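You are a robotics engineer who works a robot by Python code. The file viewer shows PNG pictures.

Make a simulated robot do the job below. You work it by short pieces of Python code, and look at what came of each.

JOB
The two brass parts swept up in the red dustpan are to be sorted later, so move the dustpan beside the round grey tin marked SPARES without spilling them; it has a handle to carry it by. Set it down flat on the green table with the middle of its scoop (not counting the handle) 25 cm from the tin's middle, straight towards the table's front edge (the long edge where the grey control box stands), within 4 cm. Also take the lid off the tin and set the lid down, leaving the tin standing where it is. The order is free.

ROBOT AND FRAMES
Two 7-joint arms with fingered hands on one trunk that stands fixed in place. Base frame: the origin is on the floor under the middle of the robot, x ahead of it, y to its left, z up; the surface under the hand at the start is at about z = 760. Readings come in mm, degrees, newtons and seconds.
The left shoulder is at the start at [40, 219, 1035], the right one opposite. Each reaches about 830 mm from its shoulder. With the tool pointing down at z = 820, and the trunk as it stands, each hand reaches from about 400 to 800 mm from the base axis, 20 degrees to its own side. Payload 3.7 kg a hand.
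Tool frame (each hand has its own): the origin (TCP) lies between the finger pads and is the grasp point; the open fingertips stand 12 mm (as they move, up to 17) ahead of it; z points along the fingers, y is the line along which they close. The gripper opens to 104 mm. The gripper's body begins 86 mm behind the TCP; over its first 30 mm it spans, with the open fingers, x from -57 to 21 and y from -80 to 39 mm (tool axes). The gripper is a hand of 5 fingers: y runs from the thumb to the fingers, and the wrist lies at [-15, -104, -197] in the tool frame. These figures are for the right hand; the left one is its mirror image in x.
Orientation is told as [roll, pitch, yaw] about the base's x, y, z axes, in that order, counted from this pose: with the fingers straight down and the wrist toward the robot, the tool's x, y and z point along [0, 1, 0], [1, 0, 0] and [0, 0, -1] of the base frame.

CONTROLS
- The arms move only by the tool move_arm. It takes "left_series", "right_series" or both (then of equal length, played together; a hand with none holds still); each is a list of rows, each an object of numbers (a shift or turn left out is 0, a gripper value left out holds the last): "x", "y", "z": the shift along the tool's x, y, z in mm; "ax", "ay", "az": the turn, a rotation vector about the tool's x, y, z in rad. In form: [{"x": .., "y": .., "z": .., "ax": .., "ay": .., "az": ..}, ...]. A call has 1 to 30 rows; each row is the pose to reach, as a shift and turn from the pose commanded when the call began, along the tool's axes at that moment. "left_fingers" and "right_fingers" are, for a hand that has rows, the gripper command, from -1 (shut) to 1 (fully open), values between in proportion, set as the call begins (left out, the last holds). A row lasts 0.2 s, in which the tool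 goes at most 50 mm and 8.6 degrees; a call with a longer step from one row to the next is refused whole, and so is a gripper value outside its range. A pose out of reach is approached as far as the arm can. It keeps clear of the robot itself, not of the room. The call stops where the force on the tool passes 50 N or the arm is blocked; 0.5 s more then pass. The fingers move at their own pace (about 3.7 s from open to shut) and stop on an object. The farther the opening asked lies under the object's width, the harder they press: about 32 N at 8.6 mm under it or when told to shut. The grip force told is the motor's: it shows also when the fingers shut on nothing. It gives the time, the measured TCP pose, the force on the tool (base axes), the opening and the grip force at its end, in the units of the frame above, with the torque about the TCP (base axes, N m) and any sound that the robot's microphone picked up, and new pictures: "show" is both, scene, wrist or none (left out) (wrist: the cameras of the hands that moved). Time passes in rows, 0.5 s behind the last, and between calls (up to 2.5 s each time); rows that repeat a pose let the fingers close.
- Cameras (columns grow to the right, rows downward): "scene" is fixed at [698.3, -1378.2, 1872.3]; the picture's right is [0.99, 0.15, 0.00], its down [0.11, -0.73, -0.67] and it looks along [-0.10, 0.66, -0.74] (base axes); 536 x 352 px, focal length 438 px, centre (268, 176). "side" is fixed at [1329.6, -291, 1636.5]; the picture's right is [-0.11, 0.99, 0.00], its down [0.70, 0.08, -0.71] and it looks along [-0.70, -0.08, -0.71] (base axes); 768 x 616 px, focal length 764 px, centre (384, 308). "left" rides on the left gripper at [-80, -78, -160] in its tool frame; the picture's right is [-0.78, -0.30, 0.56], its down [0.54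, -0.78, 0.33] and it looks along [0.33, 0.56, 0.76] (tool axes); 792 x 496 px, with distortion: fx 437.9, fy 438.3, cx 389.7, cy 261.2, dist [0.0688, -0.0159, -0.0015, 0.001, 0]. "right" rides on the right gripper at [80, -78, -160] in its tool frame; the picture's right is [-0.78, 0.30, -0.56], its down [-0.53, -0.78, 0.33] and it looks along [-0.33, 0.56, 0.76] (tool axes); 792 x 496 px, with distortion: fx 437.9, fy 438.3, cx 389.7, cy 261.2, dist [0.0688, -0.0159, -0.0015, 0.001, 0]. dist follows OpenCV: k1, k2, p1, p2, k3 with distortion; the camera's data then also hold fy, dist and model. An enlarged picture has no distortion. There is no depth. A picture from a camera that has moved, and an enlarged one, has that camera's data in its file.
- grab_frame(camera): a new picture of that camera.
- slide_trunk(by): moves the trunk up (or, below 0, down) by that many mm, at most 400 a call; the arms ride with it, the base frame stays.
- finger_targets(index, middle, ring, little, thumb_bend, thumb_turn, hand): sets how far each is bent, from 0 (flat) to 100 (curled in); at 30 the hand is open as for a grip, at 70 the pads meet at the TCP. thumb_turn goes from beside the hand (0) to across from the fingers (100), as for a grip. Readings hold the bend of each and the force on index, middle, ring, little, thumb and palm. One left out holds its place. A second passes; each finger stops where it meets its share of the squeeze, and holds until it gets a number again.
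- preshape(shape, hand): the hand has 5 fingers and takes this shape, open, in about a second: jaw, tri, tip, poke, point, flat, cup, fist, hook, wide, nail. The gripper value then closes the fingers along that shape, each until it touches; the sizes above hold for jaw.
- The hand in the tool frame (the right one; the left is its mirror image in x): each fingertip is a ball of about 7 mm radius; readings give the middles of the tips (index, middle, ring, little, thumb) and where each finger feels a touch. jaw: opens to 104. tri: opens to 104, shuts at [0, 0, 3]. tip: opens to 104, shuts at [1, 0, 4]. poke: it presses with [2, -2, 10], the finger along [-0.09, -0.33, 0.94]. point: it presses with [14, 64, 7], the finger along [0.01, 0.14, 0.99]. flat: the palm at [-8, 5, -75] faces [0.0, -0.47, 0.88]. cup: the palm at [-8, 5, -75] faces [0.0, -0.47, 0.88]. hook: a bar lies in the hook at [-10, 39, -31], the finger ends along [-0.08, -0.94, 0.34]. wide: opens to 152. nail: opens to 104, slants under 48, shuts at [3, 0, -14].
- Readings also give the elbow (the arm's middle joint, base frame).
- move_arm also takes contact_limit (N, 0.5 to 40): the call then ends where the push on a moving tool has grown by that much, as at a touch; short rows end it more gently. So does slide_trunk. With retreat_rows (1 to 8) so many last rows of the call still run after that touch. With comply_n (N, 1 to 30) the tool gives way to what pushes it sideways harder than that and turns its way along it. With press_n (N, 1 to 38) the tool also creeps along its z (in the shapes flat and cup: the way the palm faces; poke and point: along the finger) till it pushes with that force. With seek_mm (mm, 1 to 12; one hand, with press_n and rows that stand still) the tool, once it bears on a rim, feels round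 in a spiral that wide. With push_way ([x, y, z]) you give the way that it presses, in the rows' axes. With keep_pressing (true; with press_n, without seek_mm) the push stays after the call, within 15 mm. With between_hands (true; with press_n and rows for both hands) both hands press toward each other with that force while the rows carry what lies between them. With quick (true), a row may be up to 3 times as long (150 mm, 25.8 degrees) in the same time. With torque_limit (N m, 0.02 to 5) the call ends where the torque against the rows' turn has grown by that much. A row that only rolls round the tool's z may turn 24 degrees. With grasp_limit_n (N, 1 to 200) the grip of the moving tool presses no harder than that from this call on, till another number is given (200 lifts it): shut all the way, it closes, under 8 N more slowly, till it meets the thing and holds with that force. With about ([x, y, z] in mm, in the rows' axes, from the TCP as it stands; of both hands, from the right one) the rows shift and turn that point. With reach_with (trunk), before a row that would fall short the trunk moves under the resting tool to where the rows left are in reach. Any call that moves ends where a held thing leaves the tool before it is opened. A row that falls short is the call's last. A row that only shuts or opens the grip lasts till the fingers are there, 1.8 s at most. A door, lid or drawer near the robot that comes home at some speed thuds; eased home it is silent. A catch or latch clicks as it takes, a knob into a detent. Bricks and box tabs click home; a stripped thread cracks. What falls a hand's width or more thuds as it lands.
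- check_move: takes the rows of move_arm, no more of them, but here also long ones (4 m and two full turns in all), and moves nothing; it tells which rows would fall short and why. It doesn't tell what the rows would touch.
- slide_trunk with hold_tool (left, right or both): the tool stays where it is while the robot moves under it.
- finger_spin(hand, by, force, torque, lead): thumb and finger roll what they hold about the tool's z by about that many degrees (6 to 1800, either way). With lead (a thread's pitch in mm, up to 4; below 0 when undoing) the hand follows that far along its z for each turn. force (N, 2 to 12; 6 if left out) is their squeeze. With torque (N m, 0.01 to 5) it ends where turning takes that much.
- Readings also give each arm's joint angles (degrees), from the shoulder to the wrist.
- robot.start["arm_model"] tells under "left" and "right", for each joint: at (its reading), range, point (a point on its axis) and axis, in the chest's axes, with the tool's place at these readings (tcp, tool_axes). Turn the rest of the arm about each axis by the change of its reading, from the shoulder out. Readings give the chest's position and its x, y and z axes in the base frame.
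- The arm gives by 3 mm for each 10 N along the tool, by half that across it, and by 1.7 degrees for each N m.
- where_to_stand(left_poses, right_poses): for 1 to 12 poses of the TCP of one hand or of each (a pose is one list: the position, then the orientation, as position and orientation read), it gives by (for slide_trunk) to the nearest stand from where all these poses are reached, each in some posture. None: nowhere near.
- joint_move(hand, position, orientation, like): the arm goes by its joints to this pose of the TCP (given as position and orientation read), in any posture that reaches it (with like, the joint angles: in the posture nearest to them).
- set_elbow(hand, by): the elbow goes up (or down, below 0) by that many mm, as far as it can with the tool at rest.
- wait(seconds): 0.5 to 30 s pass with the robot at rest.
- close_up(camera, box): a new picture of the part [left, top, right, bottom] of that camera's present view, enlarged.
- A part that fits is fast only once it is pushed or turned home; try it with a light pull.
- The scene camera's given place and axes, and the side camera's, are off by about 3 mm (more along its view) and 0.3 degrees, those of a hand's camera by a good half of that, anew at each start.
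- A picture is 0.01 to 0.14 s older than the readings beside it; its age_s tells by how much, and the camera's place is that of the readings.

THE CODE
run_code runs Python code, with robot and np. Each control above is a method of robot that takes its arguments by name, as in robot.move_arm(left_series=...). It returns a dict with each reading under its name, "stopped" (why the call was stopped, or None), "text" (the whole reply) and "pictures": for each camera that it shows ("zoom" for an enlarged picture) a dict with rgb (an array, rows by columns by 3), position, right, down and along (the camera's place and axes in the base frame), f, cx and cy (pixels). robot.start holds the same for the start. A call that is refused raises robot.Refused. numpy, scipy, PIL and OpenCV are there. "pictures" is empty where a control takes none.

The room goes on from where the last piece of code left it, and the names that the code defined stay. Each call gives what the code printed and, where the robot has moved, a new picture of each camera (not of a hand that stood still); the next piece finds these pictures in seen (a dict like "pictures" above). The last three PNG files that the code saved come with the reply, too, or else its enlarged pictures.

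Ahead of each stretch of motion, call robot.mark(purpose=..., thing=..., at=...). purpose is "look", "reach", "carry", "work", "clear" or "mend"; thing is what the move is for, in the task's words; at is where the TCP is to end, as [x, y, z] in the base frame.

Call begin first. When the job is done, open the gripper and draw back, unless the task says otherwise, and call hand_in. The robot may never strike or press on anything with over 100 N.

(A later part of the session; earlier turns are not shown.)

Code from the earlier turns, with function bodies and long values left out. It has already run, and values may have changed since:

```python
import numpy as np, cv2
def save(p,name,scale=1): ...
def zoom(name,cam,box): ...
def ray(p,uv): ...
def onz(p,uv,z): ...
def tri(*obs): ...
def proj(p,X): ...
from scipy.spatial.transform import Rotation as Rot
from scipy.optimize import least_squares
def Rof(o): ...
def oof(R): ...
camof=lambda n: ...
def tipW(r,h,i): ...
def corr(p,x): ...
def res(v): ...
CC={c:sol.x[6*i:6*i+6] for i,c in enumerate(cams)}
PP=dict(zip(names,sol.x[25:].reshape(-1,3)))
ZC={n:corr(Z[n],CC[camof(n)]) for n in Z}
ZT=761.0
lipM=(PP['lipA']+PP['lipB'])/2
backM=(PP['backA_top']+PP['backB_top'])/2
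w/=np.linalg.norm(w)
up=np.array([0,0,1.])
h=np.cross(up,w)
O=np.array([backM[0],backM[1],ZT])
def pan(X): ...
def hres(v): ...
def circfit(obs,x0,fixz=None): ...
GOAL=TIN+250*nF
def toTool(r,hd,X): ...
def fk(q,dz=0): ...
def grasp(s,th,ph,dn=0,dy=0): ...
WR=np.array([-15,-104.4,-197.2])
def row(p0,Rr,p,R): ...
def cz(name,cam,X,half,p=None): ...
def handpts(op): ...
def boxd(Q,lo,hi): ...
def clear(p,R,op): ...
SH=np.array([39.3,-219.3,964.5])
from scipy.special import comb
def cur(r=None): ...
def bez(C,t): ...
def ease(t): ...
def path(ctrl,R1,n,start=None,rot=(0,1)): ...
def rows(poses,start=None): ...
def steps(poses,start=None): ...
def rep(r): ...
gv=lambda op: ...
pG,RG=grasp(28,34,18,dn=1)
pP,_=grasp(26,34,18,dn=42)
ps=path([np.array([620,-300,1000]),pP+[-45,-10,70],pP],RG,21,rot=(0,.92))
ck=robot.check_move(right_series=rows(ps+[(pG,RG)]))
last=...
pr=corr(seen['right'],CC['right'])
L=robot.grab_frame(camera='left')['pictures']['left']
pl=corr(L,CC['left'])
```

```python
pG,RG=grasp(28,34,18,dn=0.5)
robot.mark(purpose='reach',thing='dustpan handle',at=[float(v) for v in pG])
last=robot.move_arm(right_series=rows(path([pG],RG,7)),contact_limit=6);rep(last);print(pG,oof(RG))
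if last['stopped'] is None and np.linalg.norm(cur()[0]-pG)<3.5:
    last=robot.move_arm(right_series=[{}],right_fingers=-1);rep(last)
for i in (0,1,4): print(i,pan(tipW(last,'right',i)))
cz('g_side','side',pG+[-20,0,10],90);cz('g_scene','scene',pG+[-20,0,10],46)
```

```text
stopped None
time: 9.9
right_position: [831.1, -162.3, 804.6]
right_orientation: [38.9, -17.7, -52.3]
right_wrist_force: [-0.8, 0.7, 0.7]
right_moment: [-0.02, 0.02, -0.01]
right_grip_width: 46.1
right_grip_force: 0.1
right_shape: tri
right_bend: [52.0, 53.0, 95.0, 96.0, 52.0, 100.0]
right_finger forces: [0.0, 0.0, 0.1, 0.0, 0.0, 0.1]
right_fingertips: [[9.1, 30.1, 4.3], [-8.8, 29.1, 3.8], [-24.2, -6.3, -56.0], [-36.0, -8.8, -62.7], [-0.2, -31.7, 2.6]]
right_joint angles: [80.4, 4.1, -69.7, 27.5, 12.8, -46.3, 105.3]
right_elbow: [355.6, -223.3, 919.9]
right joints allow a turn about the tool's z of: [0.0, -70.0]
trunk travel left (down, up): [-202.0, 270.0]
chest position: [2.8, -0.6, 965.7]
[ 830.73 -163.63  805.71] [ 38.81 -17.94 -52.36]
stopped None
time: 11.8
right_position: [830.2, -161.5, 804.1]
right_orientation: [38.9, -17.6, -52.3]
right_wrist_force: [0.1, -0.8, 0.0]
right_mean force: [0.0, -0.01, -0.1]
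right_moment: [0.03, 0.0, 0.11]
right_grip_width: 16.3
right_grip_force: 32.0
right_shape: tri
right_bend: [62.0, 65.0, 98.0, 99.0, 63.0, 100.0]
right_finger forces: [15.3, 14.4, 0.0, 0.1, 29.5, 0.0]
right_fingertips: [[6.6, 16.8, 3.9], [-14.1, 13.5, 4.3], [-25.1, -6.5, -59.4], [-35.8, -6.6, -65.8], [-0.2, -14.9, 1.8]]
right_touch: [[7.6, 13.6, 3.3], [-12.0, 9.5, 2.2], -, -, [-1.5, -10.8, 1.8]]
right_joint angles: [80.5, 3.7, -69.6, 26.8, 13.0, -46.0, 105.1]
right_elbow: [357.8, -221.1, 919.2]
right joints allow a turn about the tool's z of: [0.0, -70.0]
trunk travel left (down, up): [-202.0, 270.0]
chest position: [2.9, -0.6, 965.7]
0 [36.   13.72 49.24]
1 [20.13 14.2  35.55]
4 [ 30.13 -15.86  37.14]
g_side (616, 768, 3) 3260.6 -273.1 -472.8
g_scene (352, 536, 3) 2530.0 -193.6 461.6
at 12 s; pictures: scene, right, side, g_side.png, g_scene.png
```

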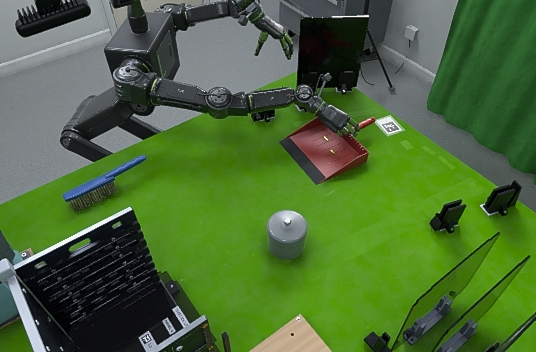

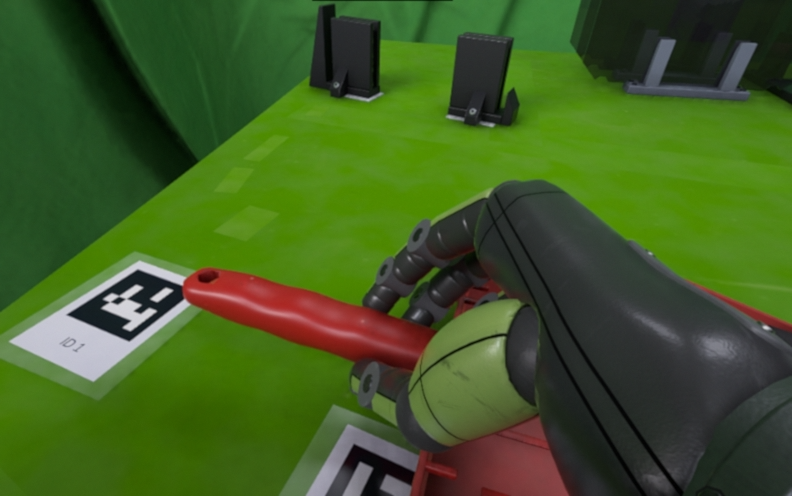

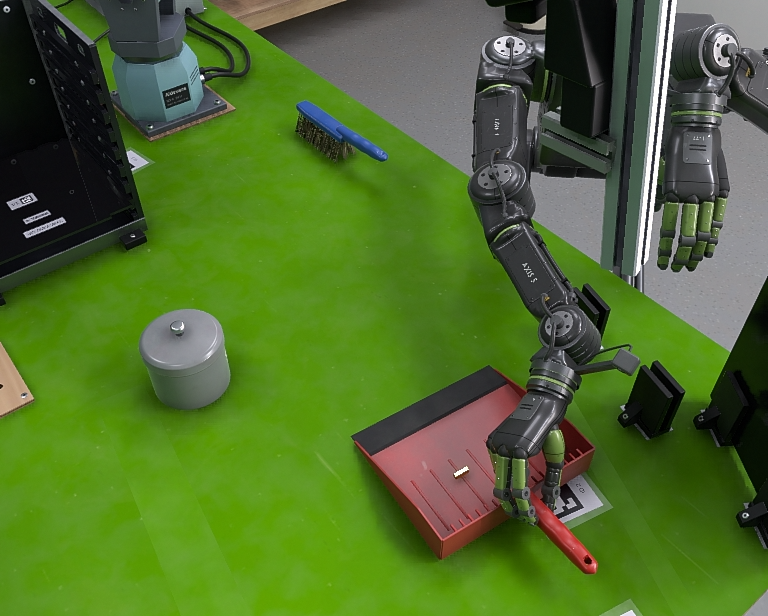

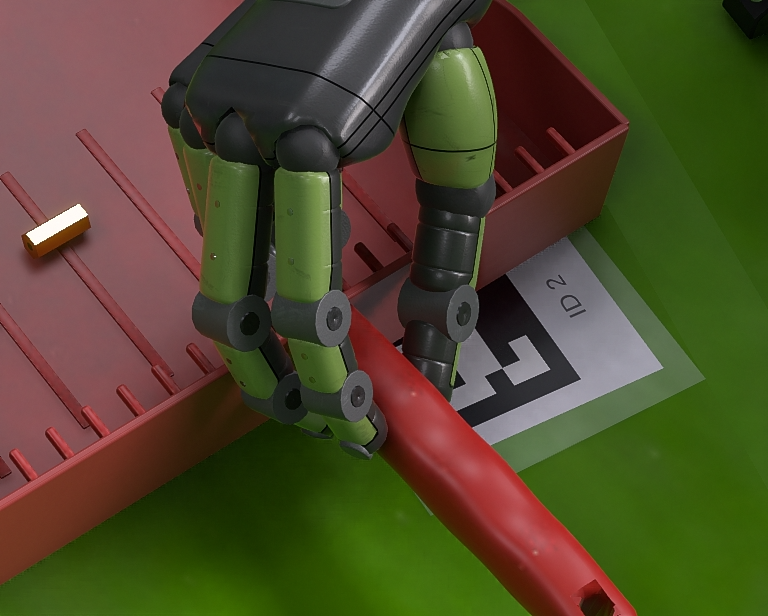

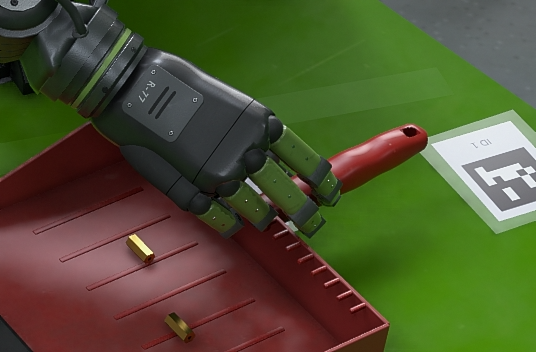

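```python
pH,RH=cur()   # hand pose when the pan stood at its start
Rw=lambda a,ax=None:Rot.from_rotvec((w if ax is None else ax)*np.radians(a)).as_matrix()
C0=(lipM+backM)[:2]/2;D=np.r_[GOAL-C0,0];print(C0,D)
robot.mark(purpose='carry',thing='dustpan',at=[float(v) for v in pH+D])
p1=pH+[-9,-8,26];R1=Rw(-4)@RH
last=robot.move_arm(right_series=rows(path([pH+[0,0,14],p1],R1,8)));rep(last)
cz('g_side','side',np.r_[C0+[20,20],800],160);cz('g_scene','scene',np.r_[C0+[20,20],800],70)
```

```text
[ 726.23 -249.06] [-256.39 -229.84    0.  ]
stopped None
time: 13.9
right_position: [821.6, -169.5, 830.7]
right_orientation: [34.9, -17.8, -51.2]
right_wrist_force: [-0.3, -0.5, -1.1]
right_moment: [0.14, -0.07, -0.08]
right_grip_width: 14.4
right_grip_force: 32.1
right_shape: tri
right_bend: [63.0, 65.0, 100.0, 100.0, 63.0, 100.0]
right_finger forces: [14.3, 17.6, 0.1, 0.0, 31.5, 0.1]
right_fingertips: [[7.5, 15.6, 4.3], [-5.9, 13.9, 4.0], [-25.3, -3.8, -66.5], [-36.8, -5.3, -70.7], [2.4, -16.3, 3.1]]
right_touch: [[7.9, 13.1, 2.6], [-7.1, 10.5, 2.7], -, -, [2.9, -11.6, 2.8]]
right_joint angles: [82.3, 6.7, -68.2, 33.6, 15.9, -53.3, 98.8]
right_elbow: [357.2, -238.6, 929.5]
right joints allow a turn about the tool's z of: [10.0, -50.0]
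trunk travel left (down, up): [-202.0, 270.0]
chest position: [3.1, -0.8, 965.7]
g_side (616, 768, 3) 1831.7 144.3 -31.2
g_scene (352, 536, 3) 1677.5 38.4 313.7
at 14 s; pictures: scene, right, side, g_side.png, g_scene.png
```

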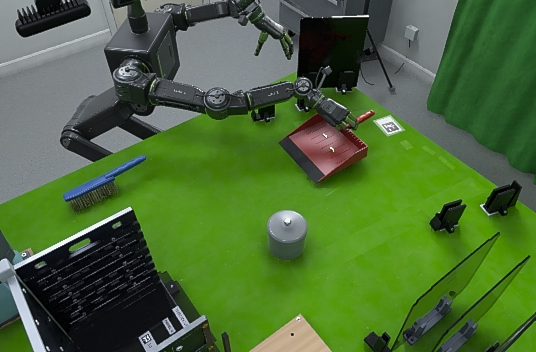

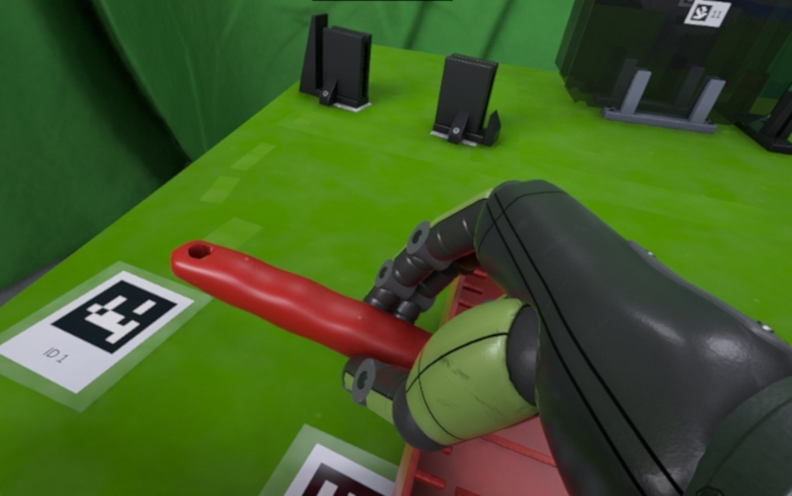

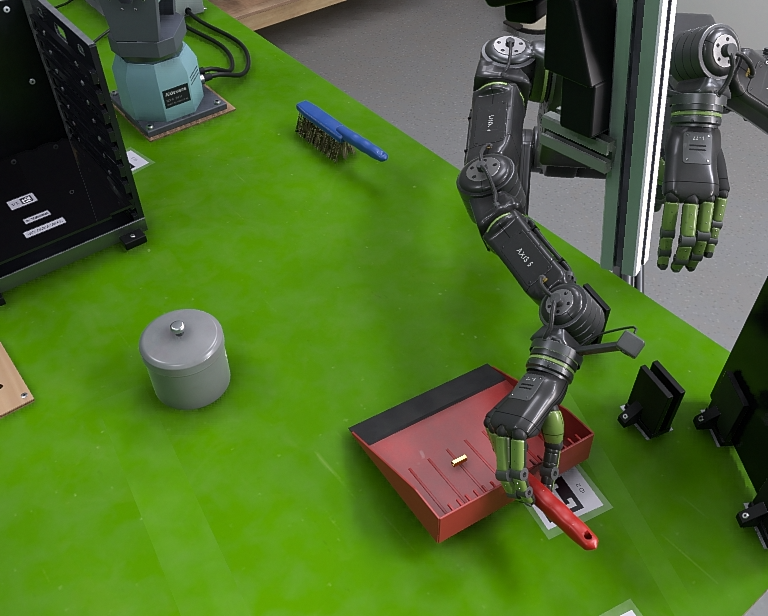

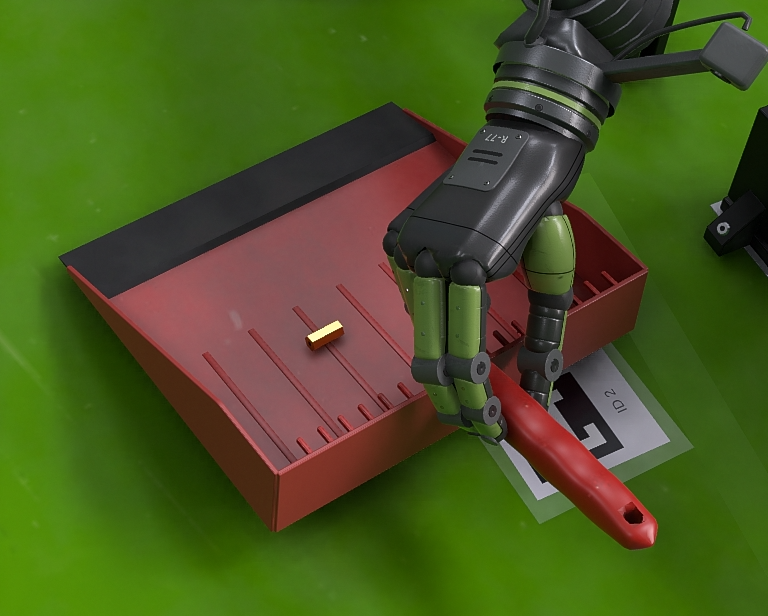

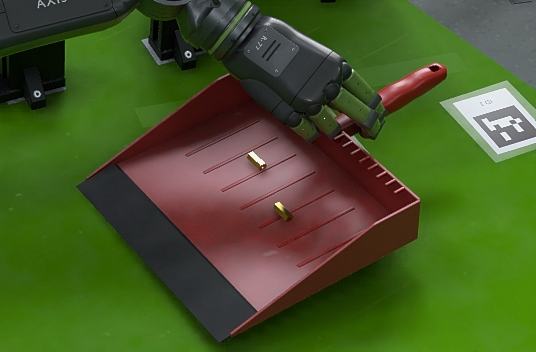

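```python
Bp=np.stack([h,-w,up],1) # right-handed pan frame
MOD={k:Bp.T@(PP[k]-O) for k in ['lipA','lipB','backA_top','backB_top','backB_bot','hole','rib1','rib7','brass1','brass2']}
def panfit(obs,x0=None):
    def f(v):
        R=Bp@Rot.from_euler('xyz',v[3:],degrees=True).as_matrix()
        return np.concatenate([proj(ZC[n],v[:3]+R@MOD[k])[0]-uv for n,d in obs.items() for k,uv in d.items()])
    s=least_squares(f,np.r_[O,0,0,0]);v=s.x;R=Bp@Rot.from_euler('xyz',v[3:],degrees=True).as_matrix()
    print('origin',v[:3],'roll,pitch(+ lip up),yaw',v[3:],'res',np.round(s.fun,1))
    print('corner heights',[round((v[:3]+R@c)[2]-ZT,1) for c in np.array([[-214,120,0],[-214,-120,0],[0,120,0],[0,-120,0]])],'middle',v[:3]+R@[-107,0,0])
    return v[:3],R
Po,PR=panfit({'g_side':{'lipA':(391,102),'lipB':(59,257),'backA_top':(648,269),'backB_top':(277,472),'backB_bot':(275,532),'hole':(632,514)},'g_scene':{'lipA':(77,186),'lipB':(222,342),'backB_top':(420,200),'backB_bot':(417,238),'hole':(434,68)}})
```

```text
origin [ 805.2  -186.34  787.46] roll,pitch(+ lip up),yaw [-2.82 -5.38 -0.4 ] res [ 0.   0.1 -0.2 -0.2 -1.4  0.2 -0.1  0.1 -0.2  1.1  1.2 -0.3 -0.4 -0.1
 -2.5 -0.1  0.6 -0.7  0.   0.5  0.8 -0.8]
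corner heights [np.float64(0.5), np.float64(12.3), np.float64(20.6), np.float64(32.3)] middle [ 722.09 -252.98  777.42]
at 14 s; pictures: none, as the robot has not moved
```

```python
p0,Rr=cur()
Rt=Bp@Rot.from_euler('xyz',[0,4,0],degrees=True).as_matrix()
R2=Rt@PR.T@Rr;u=D/np.linalg.norm(D);p2=p0+u*35+[0,0,3]
ps=path([p2],R2,8);print(oof(R2),[round(np.linalg.norm(p+R@WR-SH)) for p,R in ps])
last=robot.move_arm(right_series=rows(ps));rep(last)
cz('g_side','side',np.r_[C0+[-5,0],800],160);cz('g_scene','scene',np.r_[C0+[-5,0],800],74)
```

```text
[ 25.21 -14.73 -48.05] [599, 598, 596, 595, 593, 592, 591, 591]
stopped None
time: 16.0
right_position: [795.3, -194.9, 834.5]
right_orientation: [24.8, -14.5, -48.1]
right_wrist_force: [-0.3, 0.1, -2.3]
right_moment: [0.19, 0.01, -0.02]
right_grip_width: 13.8
right_grip_force: 31.9
right_shape: tri
right_bend: [64.0, 64.0, 100.0, 100.0, 62.0, 100.0]
right_finger forces: [14.2, 17.4, 0.1, 0.0, 31.8, 0.1]
right_fingertips: [[10.0, 15.4, 2.9], [-9.2, 15.2, 4.7], [-25.3, -3.8, -66.5], [-36.8, -5.3, -70.7], [-2.8, -16.2, 1.3]]
right_touch: [[10.2, 11.2, 3.7], [-10.2, 10.2, 4.5], -, -, [-2.9, -11.4, 3.2]]
right_joint angles: [83.8, 10.6, -66.3, 39.2, 22.8, -63.6, 86.8]
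right_elbow: [350.9, -258.8, 936.9]
right joints allow a turn about the tool's z of: [10.0, -50.0]
trunk travel left (down, up): [-202.0, 270.0]
chest position: [3.0, -0.8, 965.7]
g_side (616, 768, 3) 1834.1 180.0 10.4
g_scene (352, 536, 3) 1587.9 76.1 293.7
at 16 s; pictures: scene, right, side, g_side.png, g_scene.png
```

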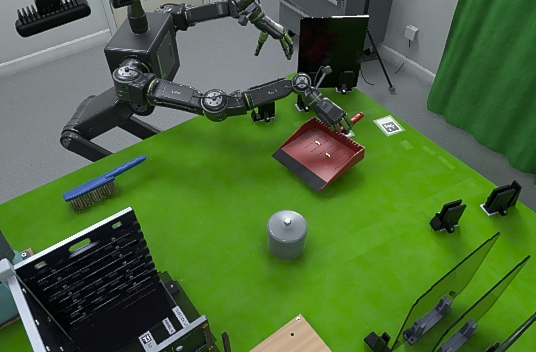

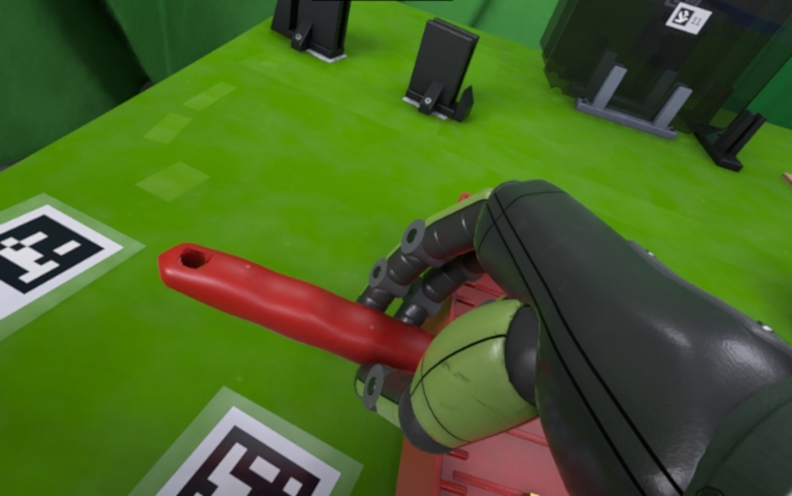

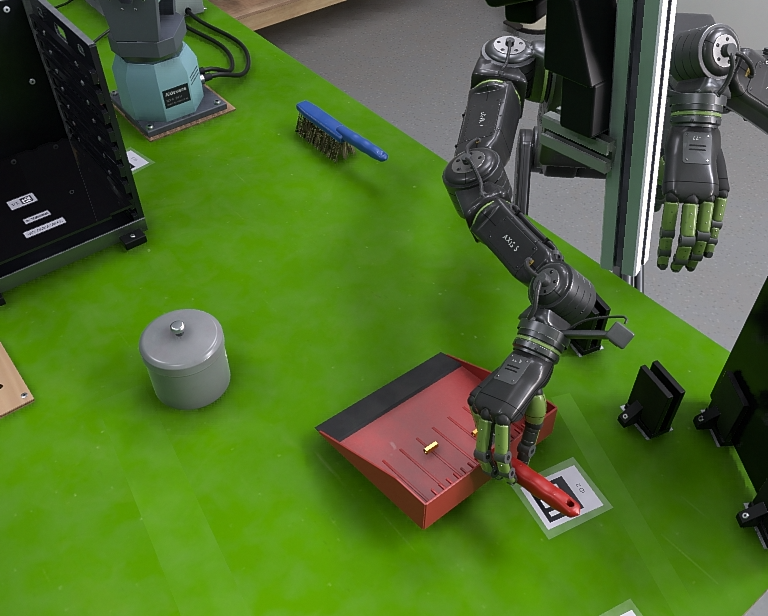

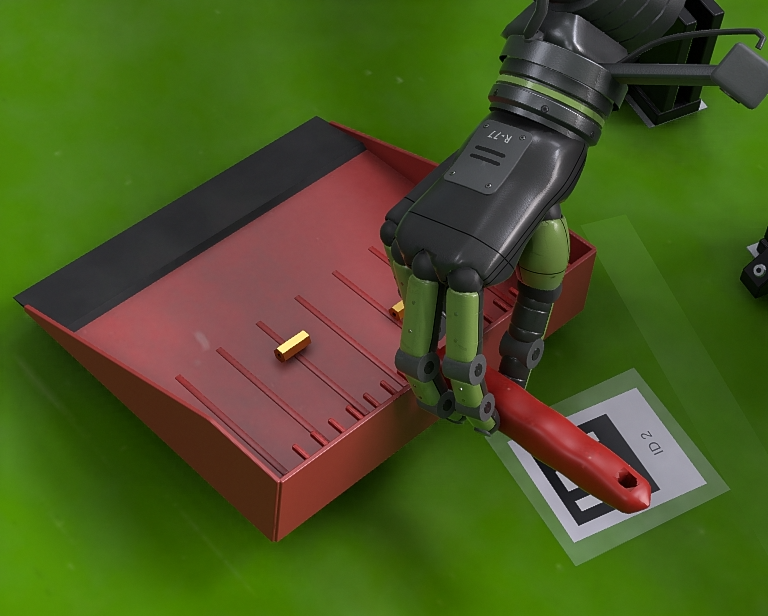

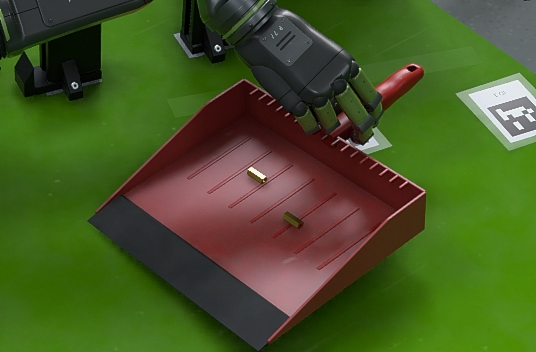

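```python
Po,PR=panfit({'g_side':{'lipA':(317,116),'lipB':(13,298),'backA_top':(596,248),'backB_top':(280,478),'backB_bot':(277,542),'hole':(627,479)},'g_scene':{'lipA':(88,221),'lipB':(259,351),'backA_top':(245,80),'backB_top':(425,192),'backB_bot':(424,228),'hole':(412,68)}})
p0,Rr=cur()
for i in (0,1,4): print(i,PR.T@(tipW(last,'right',i)-Po))
print(Rr.T@PR)
```

```text
origin [ 780.1  -218.22  789.75] roll,pitch(+ lip up),yaw [-5.56 -4.52  8.88] res [-0.6  0.7  1.2 -0.7 -0.7  0.8 -0.4  1.4 -1.2  0.7  0.7 -1.2 -0.5 -0.5
 -0.6 -0.7 -1.1 -0.8  0.8 -1.3 -0.3  1.2 -0.3 -0.7]
corner heights [np.float64(0.3), np.float64(23.5), np.float64(17.2), np.float64(40.3)] middle [ 708.73 -297.49  781.31]
0 [ 40.03 -15.74  45.8 ]
1 [ 22.52 -15.4   37.72]
4 [30.06 15.93 37.88]
[[ 0.94 -0.02  0.33]
 [-0.08 -0.98  0.16]
 [ 0.32 -0.18 -0.93]]
at 16 s; pictures: none, as the robot has not moved
```

```python
def palmgrasp(Po,PR,s0,ph,th=0,yz=(12,-58),dz=0):
    hh,ww,uu=PR[:,0],-PR[:,1],PR[:,2]
    a=hh+.08*uu;a/=np.linalg.norm(a);nu=np.cross(ww,a);th,ph=np.radians([th,ph])
    y=np.cos(ph)*ww+np.sin(ph)*nu;n=-np.sin(ph)*ww+np.cos(ph)*nu
    R=Rot.from_rotvec(nu*th).as_matrix()@np.stack([a,y,-n],1)
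    return Po+42*uu+s0*a-R@np.array([-17,*yz])+dz*up,R
for d_ in (30,50,70,90):
  for yaw in (9,15):
    Po2=np.r_[Po[:2],ZT]+u*d_;PR2=Bp@Rot.from_euler('z',yaw,degrees=True).as_matrix()
    p,R=palmgrasp(Po2,PR2,50,33);W=p+R@WR
    print(d_,yaw,Po2,p,oof(R),W,np.linalg.norm(W-SH).round(),'cam',p+R@[80,-78,-160])
print('holder2',tri((ZC['cl_side'],(364,310)),(ZC['cl_left'],(209,92))),tri((ZC['cl_side'],(452,412)),(ZC['cl_left'],(113,38))))
print('holder1',tri((ZC['cl_side'],(213,140)),(ZC['cl_left'],(448,225))))
```

```text
30 9 [ 757.76 -238.24  761.  ] [ 821.31 -199.61  753.34] [  5.45 -32.88 -44.84] [660.38 -87.04 860.32] 643.0 cam [756.06 -43.84 851.13]
30 15 [ 757.76 -238.24  761.  ] [ 816.92 -193.17  753.34] [  5.45 -32.88 -38.84] [645.11 -98.05 860.32] 627.0 cam [735.75 -45.08 851.13]
50 9 [ 742.87 -251.59  761.  ] [ 806.41 -212.96  753.34] [  5.45 -32.88 -44.84] [ 645.49 -100.39  860.32] 626.0 cam [741.17 -57.19 851.13]
50 15 [ 742.87 -251.59  761.  ] [ 802.03 -206.53  753.34] [  5.45 -32.88 -38.84] [ 630.22 -111.4   860.32] 610.0 cam [720.86 -58.43 851.13]
70 9 [ 727.98 -264.94  761.  ] [ 791.52 -226.31  753.34] [  5.45 -32.88 -44.84] [ 630.6  -113.74  860.32] 610.0 cam [726.28 -70.54 851.13]
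70 15 [ 727.98 -264.94  761.  ] [ 787.14 -219.88  753.34] [  5.45 -32.88 -38.84] [ 615.33 -124.75  860.32] 593.0 cam [705.97 -71.78 851.13]
90 9 [ 713.08 -278.29  761.  ] [ 776.63 -239.66  753.34] [  5.45 -32.88 -44.84] [ 615.71 -127.09  860.32] 593.0 cam [711.39 -83.89 851.13]
90 15 [ 713.08 -278.29  761.  ] [ 772.24 -233.23  753.34] [  5.45 -32.88 -38.84] [ 600.44 -138.1   860.32] 576.0 cam [691.07 -85.13 851.13]
holder2 (array([623.27, -23.46, 852.11]), [0.2, 0.2]) (array([673.28,   5.08, 851.22]), [0.3, 0.3])
holder1 (array([529.84, -77.47, 852.24]), [0.0, 0.0])
at 16 s; pictures: none, as the robot has not moved
```

```python
p0,Rr=cur()
Po2=np.r_[Po[:2],ZT+0.5]+u*80;PR2=Bp@Rot.from_euler('z',12,degrees=True).as_matrix()
p2=Po2+PR2@PR.T@(p0-Po);R2=PR2@PR.T@Rr;print(p2,oof(R2))
robot.mark(purpose='mend',thing='dustpan',at=[float(v) for v in p2])
ps=path([p2+[0,0,22]-u*12,p2],R2,11,rot=(0,.8))
last=robot.move_arm(right_series=rows(ps));rep(last)
cc=Po2+PR2@[-70,0,30]
cz('g_side','side',cc,165);cz('g_scene','scene',cc,80)
```

```text
[ 739.82 -247.42  804.16] [ 19.66  -9.4  -43.69]
stopped None
time: 18.5
right_position: [739.8, -246.5, 804.3]
right_orientation: [19.7, -9.5, -43.8]
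right_wrist_force: [1.0, -0.3, 0.3]
right_moment: [0.1, -0.06, 0.04]
right_grip_width: 14.1
right_grip_force: 32.5
right_shape: tri
right_bend: [64.0, 65.0, 100.0, 100.0, 62.0, 100.0]
right_finger forces: [13.6, 17.7, 0.0, 0.0, 30.9, 0.0]
right_fingertips: [[10.0, 15.4, 2.9], [-8.6, 13.5, 3.9], [-25.3, -3.8, -66.5], [-36.8, -5.3, -70.7], [0.2, -16.2, 2.2]]
right_touch: [[9.8, 11.1, 3.6], [-9.3, 10.4, 3.5], -, -, [0.4, -11.7, 2.8]]
right_joint angles: [78.6, 26.4, -66.0, 61.5, 30.6, -71.7, 82.6]
right_elbow: [325.8, -345.4, 915.4]
right joints allow a turn about the tool's z of: [40.0, -100.0]
trunk travel left (down, up): [-202.0, 270.0]
chest position: [2.5, -1.2, 965.9]
g_side (616, 768, 3) 1776.4 314.3 83.7
g_scene (352, 536, 3) 1468.8 140.7 231.3
at 19 s; pictures: scene, right, side, g_side.png, g_scene.png
```

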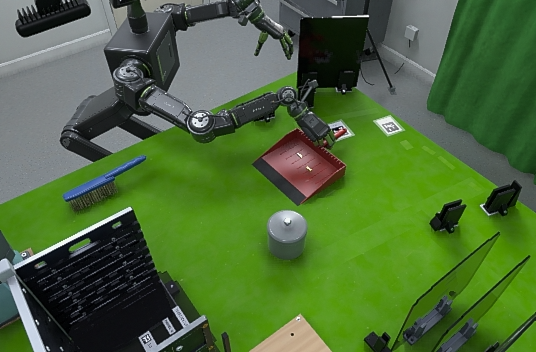

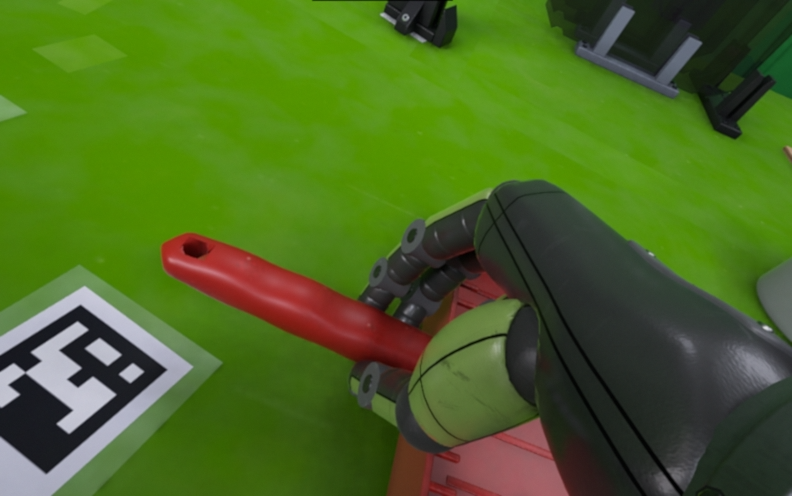

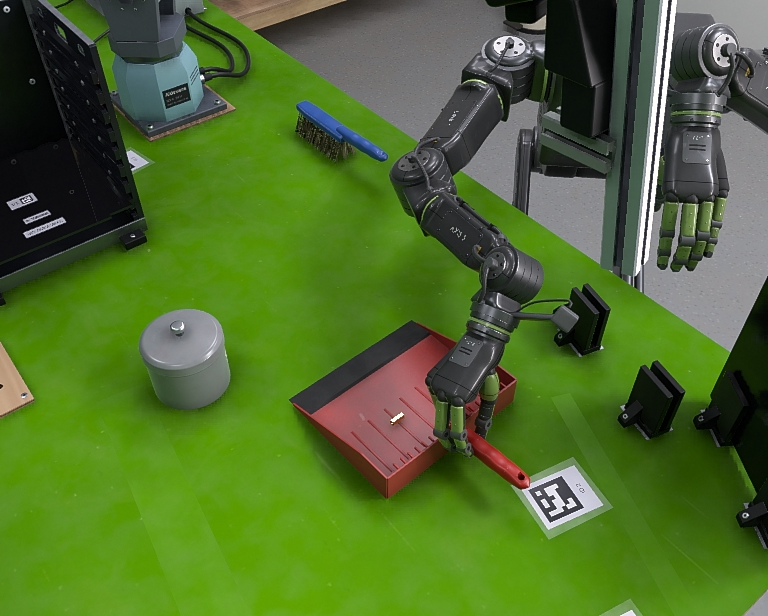

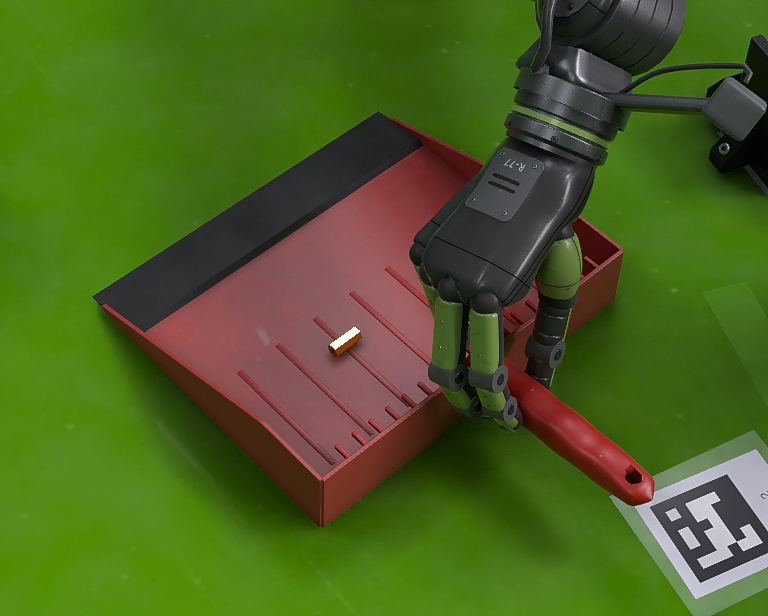

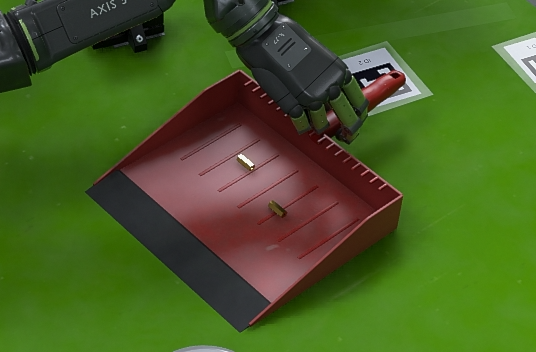

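```python
Po,PR=panfit({'g_side':{'lipA':(379,112),'lipB':(93,296),'backA_top':(623,250),'backB_top':(323,477),'backB_bot':(321,528),'hole':(634,474)},'g_scene':{'lipA':(85,192),'lipB':(240,332),'backA_top':(239,70),'backB_top':(402,195),'backB_bot':(397,229),'hole':(395,74)}})
for ph in (28,33,38):
    p,R=palmgrasp(Po,PR,50,ph);W=p+R@WR
    print(p,oof(R),W,np.linalg.norm(W-SH).round(),'cam',p+R@[80,-78,-160])
p,R=palmgrasp(Po,PR,50,33)
print(robot.check_move(right_series=rows([(cur()[0]+[0,0,45],cur()[1]),(p+[0,0,70],R),(p,R)]))['text'])
```

```text
origin [ 719.14 -268.72  761.51] roll,pitch(+ lip up),yaw [-0.16 -0.05  8.68] res [-0.7  0.6  0.4 -0.1 -0.3 -0.1 -1.4  0.6  1.6 -0.9 -0.4  0.7 -0.2 -0.3
 -0.3  0.   0.3  0.1  0.5 -0.8 -1.  -1.3 -0.   0.5]
corner heights [np.float64(-0.0), np.float64(0.7), np.float64(0.2), np.float64(0.8)] middle [ 647.27 -347.99  761.42]
[ 779.39 -227.07  752.3 ] [  5.24 -28.06 -44.66] [ 625.45 -121.28  875.28] 601.0 cam [720.4  -77.33 862.66]
[ 782.92 -230.45  753.97] [  5.52 -33.04 -45.2 ] [ 622.36 -116.85  860.4 ] 601.0 cam [718.3 -74.2 851.4]
[ 786.31 -233.75  756.06] [  5.87 -38.01 -45.81] [ 620.26 -113.29  845.12] 603.0 cam [716.97 -71.73 839.88]
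every row is in reach
right fingertips at the last pose, as now bent (base frame): [[800.0, -232.0, 760.0], [787.0, -246.0, 757.0], [734.0, -225.0, 804.0], [723.0, -232.0, 807.0], [774.0, -221.0, 743.0]]
at 19 s; pictures: scene, side
```

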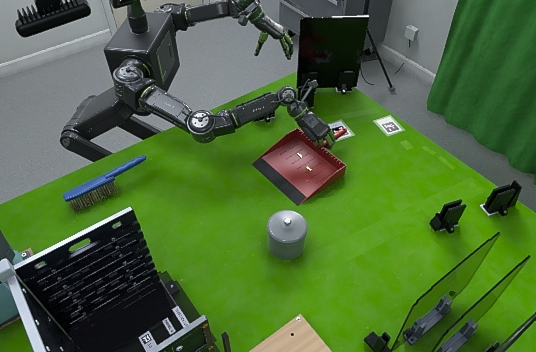

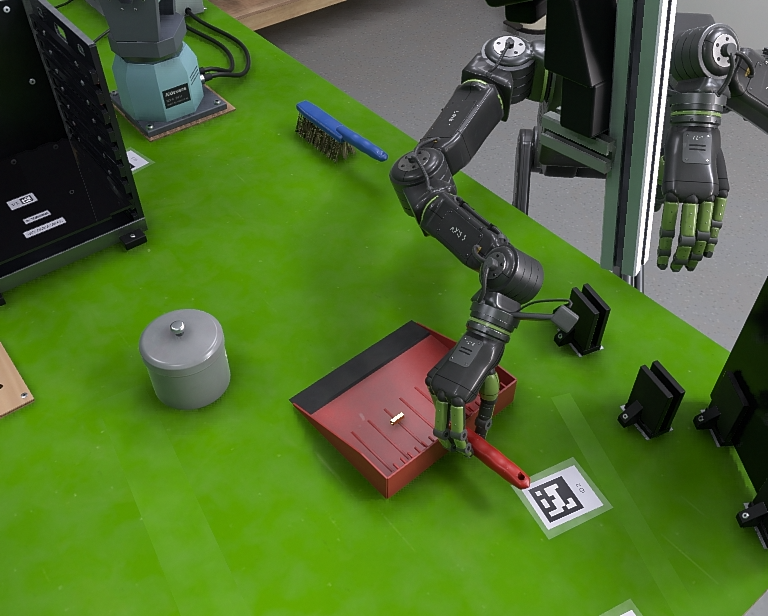

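```python
pK,RK=palmgrasp(Po,PR,50,33)
robot.mark(purpose='mend',thing='dustpan handle',at=[float(v) for v in pK+[0,0,105]])
last=robot.move_arm(right_series=[{}],right_fingers=gv(42))
p0,Rr=cur()
ps=path([p0+[0,3,60],pK+[0,0,105]],RK,9,rot=(.15,1));print(steps(ps))
last=robot.move_arm(right_series=rows(ps),right_fingers=gv(90));print(last['stopped'])
robot.mark(purpose='reach',thing='dustpan handle',at=[float(v) for v in pK])
last=robot.preshape(shape='hook',hand='right');rep(last)
cc=Po+PR@[0,0,70]
cz('g_side','side',cc,165);cz('g_scene','scene',Po+PR@[-70,0,50],80);cz('h_side','side',Po+PR@[60,0,110],85)
```

```text
(np.float64(14.595597347465285), np.float64(5.624653790914107))
None
stopped None
time: 24.1
right_position: [783.1, -229.7, 859.7]
right_orientation: [5.3, -33.2, -45.3]
right_wrist_force: [0.1, 0.0, -0.1]
right_moment: [0.01, -0.03, 0.01]
right_grip_width: 40.0
right_grip_force: 0.1
right_shape: hook
right_bend: [59.0, 52.0, 55.0, 62.0, 76.0, 17.0]
right_finger forces: [0.0, 0.0, 0.0, 0.0, 0.0, 0.1]
right_fingertips: [[8.6, 33.8, -16.3], [-11.5, 37.2, -9.7], [-27.3, 33.7, -13.1], [-46.5, 24.9, -27.5], [49.0, 49.2, -42.4]]
right_joint angles: [86.9, 8.3, -79.2, 39.1, 11.7, -73.4, 84.3]
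right_elbow: [357.0, -244.1, 951.7]
trunk travel left (down, up): [-202.0, 270.0]
chest position: [2.7, -0.7, 965.3]
g_side (616, 768, 3) 1778.5 216.4 59.0
g_scene (352, 536, 3) 1468.8 144.1 251.4
h_side (616, 768, 3) 3452.4 -108.4 -220.6
at 24 s; pictures: scene, right, side, g_side.png, g_scene.png, h_side.png
```

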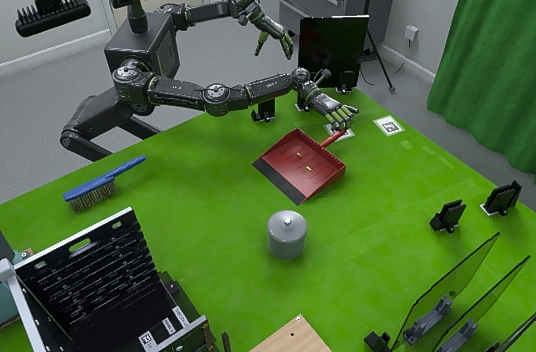

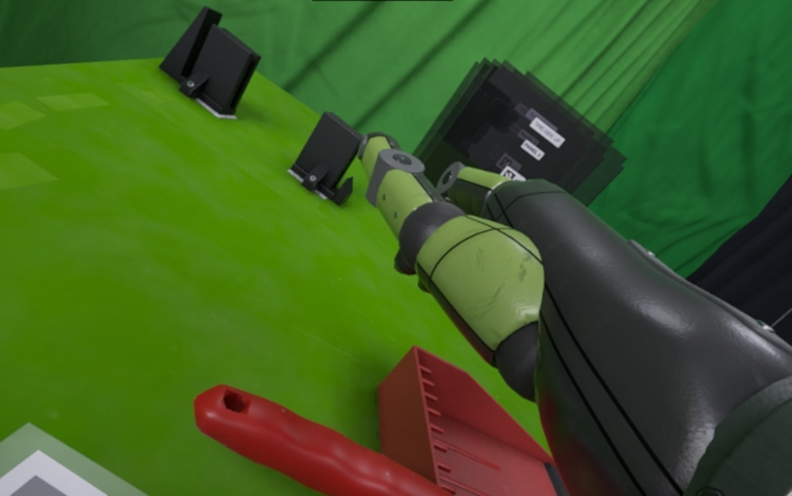

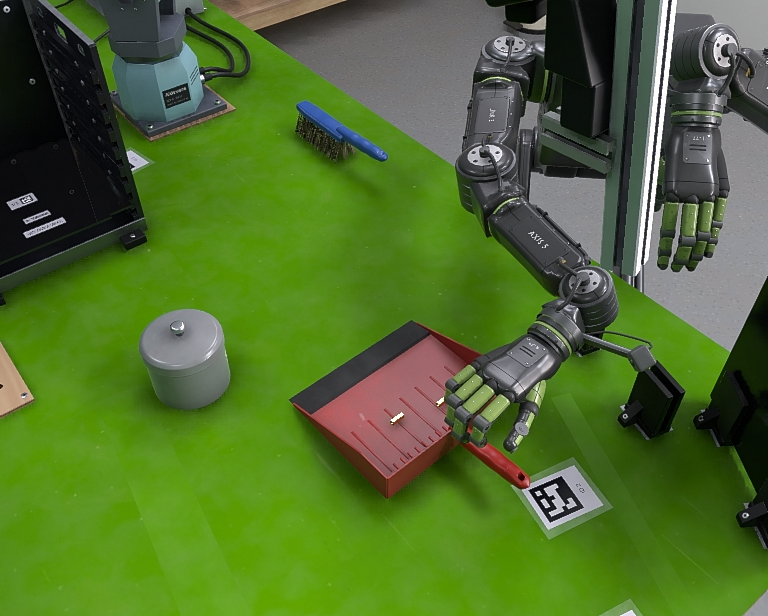

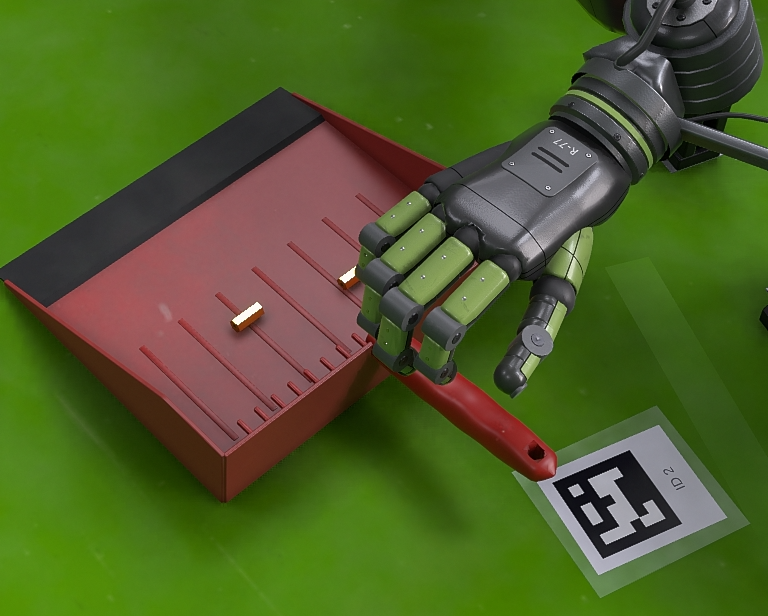

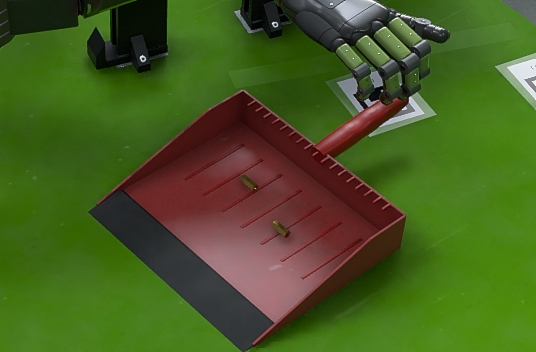

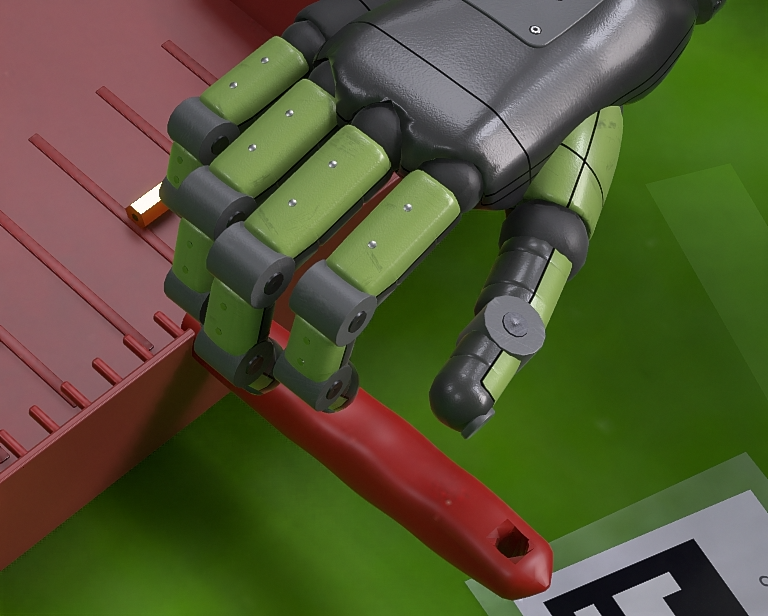

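```python
Po,PR=panfit({'g_side':{'lipA':(281,87),'backB_top':(225,455),'backB_bot':(224,504),'hole':(536,451)},'g_scene':{'lipA':(88,212),'backA_top':(243,90),'backB_top':(406,216),'backB_bot':(401,249),'rib1':(184,179),'rib7':(302,278)},'h_side':{'hole':(512,537)}})
pr=corr(seen['right'],CC['right'])
for k,a_,b_ in [('MCP',(440,238),(547,235)),('IPface',(402,160),(515,323)),('tip',(379,151),(461,398))]:
    X,r_=tri((pr,a_),(ZC['h_side'],b_));print(k,toTool(last,'right',X),r_)
print(proj(pr,tipW(last,'right',4)),proj(ZC['h_side'],tipW(last,'right',4)))
for k,uv,x in [('iPIP',(357,321),19),('iDIP',(338,391),17),('mPIP',(275,281),-1),('mDIP',(255,365),-2),('lPIP',(220,141),-40)]:
    o,d=ray(ZC['h_side'],uv);o=toTool(last,'right',o);d=cur()[1].T@d;print(k,o+d*(x-o[0])/d[0])
o,d=ray(pr,(530,352));o=toTool(last,'right',o);d=cur()[1].T@d;print('cmc',[o+d*(x-o[0])/d[0] for x in (5,10,15,20)])
L=robot.grab_frame(camera='left')['pictures']['left'];save(L,'left.png')
cz('h_scene','scene',Po+PR@[50,30,130],45)
zoom('lh2_scene','scene',[228,8,318,66])
```

```text
origin [ 718.96 -268.46  761.53] roll,pitch(+ lip up),yaw [ 0.37 -0.25  8.78] res [-0.8  0.5 -1.4 -0.2  1.5  0.  -0.1 -1.2  0.2 -0.3 -0.4 -0.4 -0.1 -1.
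 -1.8 -0.8  0.5 -0.1  0.   0.  -0.2  1.1]
corner heights [np.float64(0.3), np.float64(-1.2), np.float64(1.3), np.float64(-0.2)] middle [ 647.23 -347.86  761.05]
MCP [ 27.32   3.05 -72.73] [0.4, 0.4]
IPface [ 43.76  32.71 -60.42] [0.3, 0.3]
tip [ 47.46  48.64 -42.38] [0.6, 0.6]
[[377.84 147.95]] [[465.89 404.04]]
iPIP [ 19.    61.86 -47.93]
iDIP [ 17.    50.15 -23.84]
mPIP [ -1.    71.84 -47.44]
mDIP [ -2.    60.15 -19.88]
lPIP [-40.    58.5  -62.93]
cmc [array([  5.  , -26.54, -90.94]), array([ 10.  , -30.1 , -95.69]), array([  15.  ,  -33.67, -100.44]), array([  20.  ,  -37.23, -105.2 ])]
h_scene (352, 536, 3) 2611.2 -83.4 530.4
lh2_scene (352, 536, 3) 2611.2 238.2 1003.8
at 24 s; pictures: left.png, h_scene.png, lh2_scene.png
```

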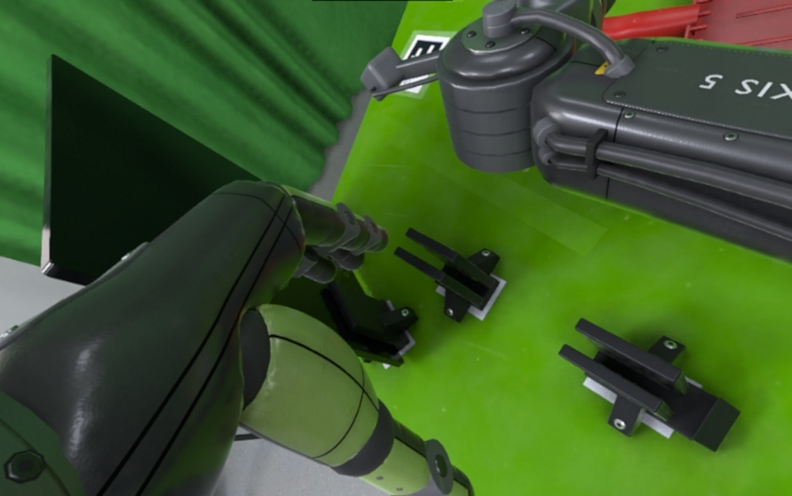

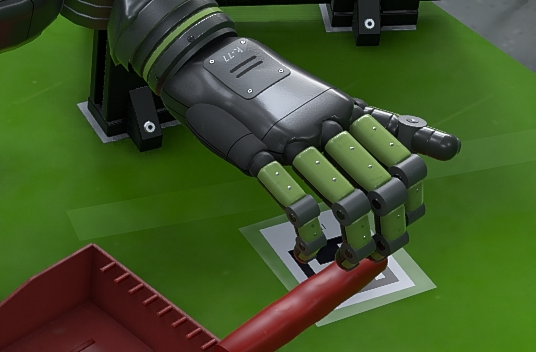

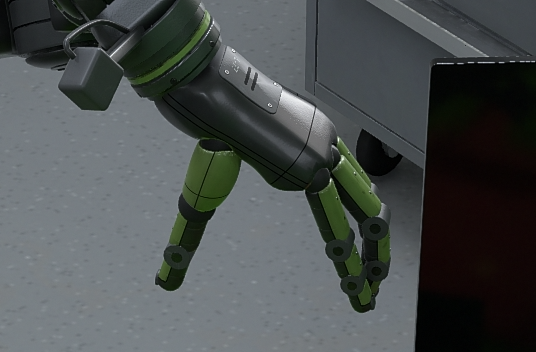

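```python
last=robot.finger_targets(thumb_bend=30,thumb_turn=0,hand='right');rep(last)
cz('h_side','side',Po+PR@[70,30,120],100);cz('h_scene','scene',Po+PR@[50,30,130],45)
```

```text
stopped None
time: 25.3
right_position: [783.1, -229.6, 859.7]
right_orientation: [5.3, -33.2, -45.3]
right_wrist_force: [-0.9, 0.7, -0.1]
right_mean force: [-0.05, -0.18, -0.09]
right_moment: [-0.01, -0.04, 0.02]
right_grip_width: 111.4
right_grip_force: 0.0
right_shape: fingers
right_bend: [59.0, 52.0, 58.0, 67.0, 34.0, 3.0]
right_finger forces: [0.1, 0.0, 0.0, 0.1, 0.0, 0.1]
right_fingertips: [[8.8, 32.7, -17.3], [-11.5, 37.2, -9.7], [-27.9, 30.8, -15.1], [-45.4, 21.6, -29.9], [107.4, -18.5, -74.6]]
right_joint angles: [86.9, 8.3, -79.3, 39.1, 11.7, -73.4, 84.3]
right_elbow: [357.0, -244.1, 951.7]
trunk travel left (down, up): [-202.0, 270.0]
chest position: [2.7, -0.7, 965.3]
h_side (616, 768, 3) 2923.9 -121.0 -88.0
h_scene (352, 536, 3) 2611.2 -83.4 530.4
at 25 s; pictures: scene, right, side, h_side.png, h_scene.png
```

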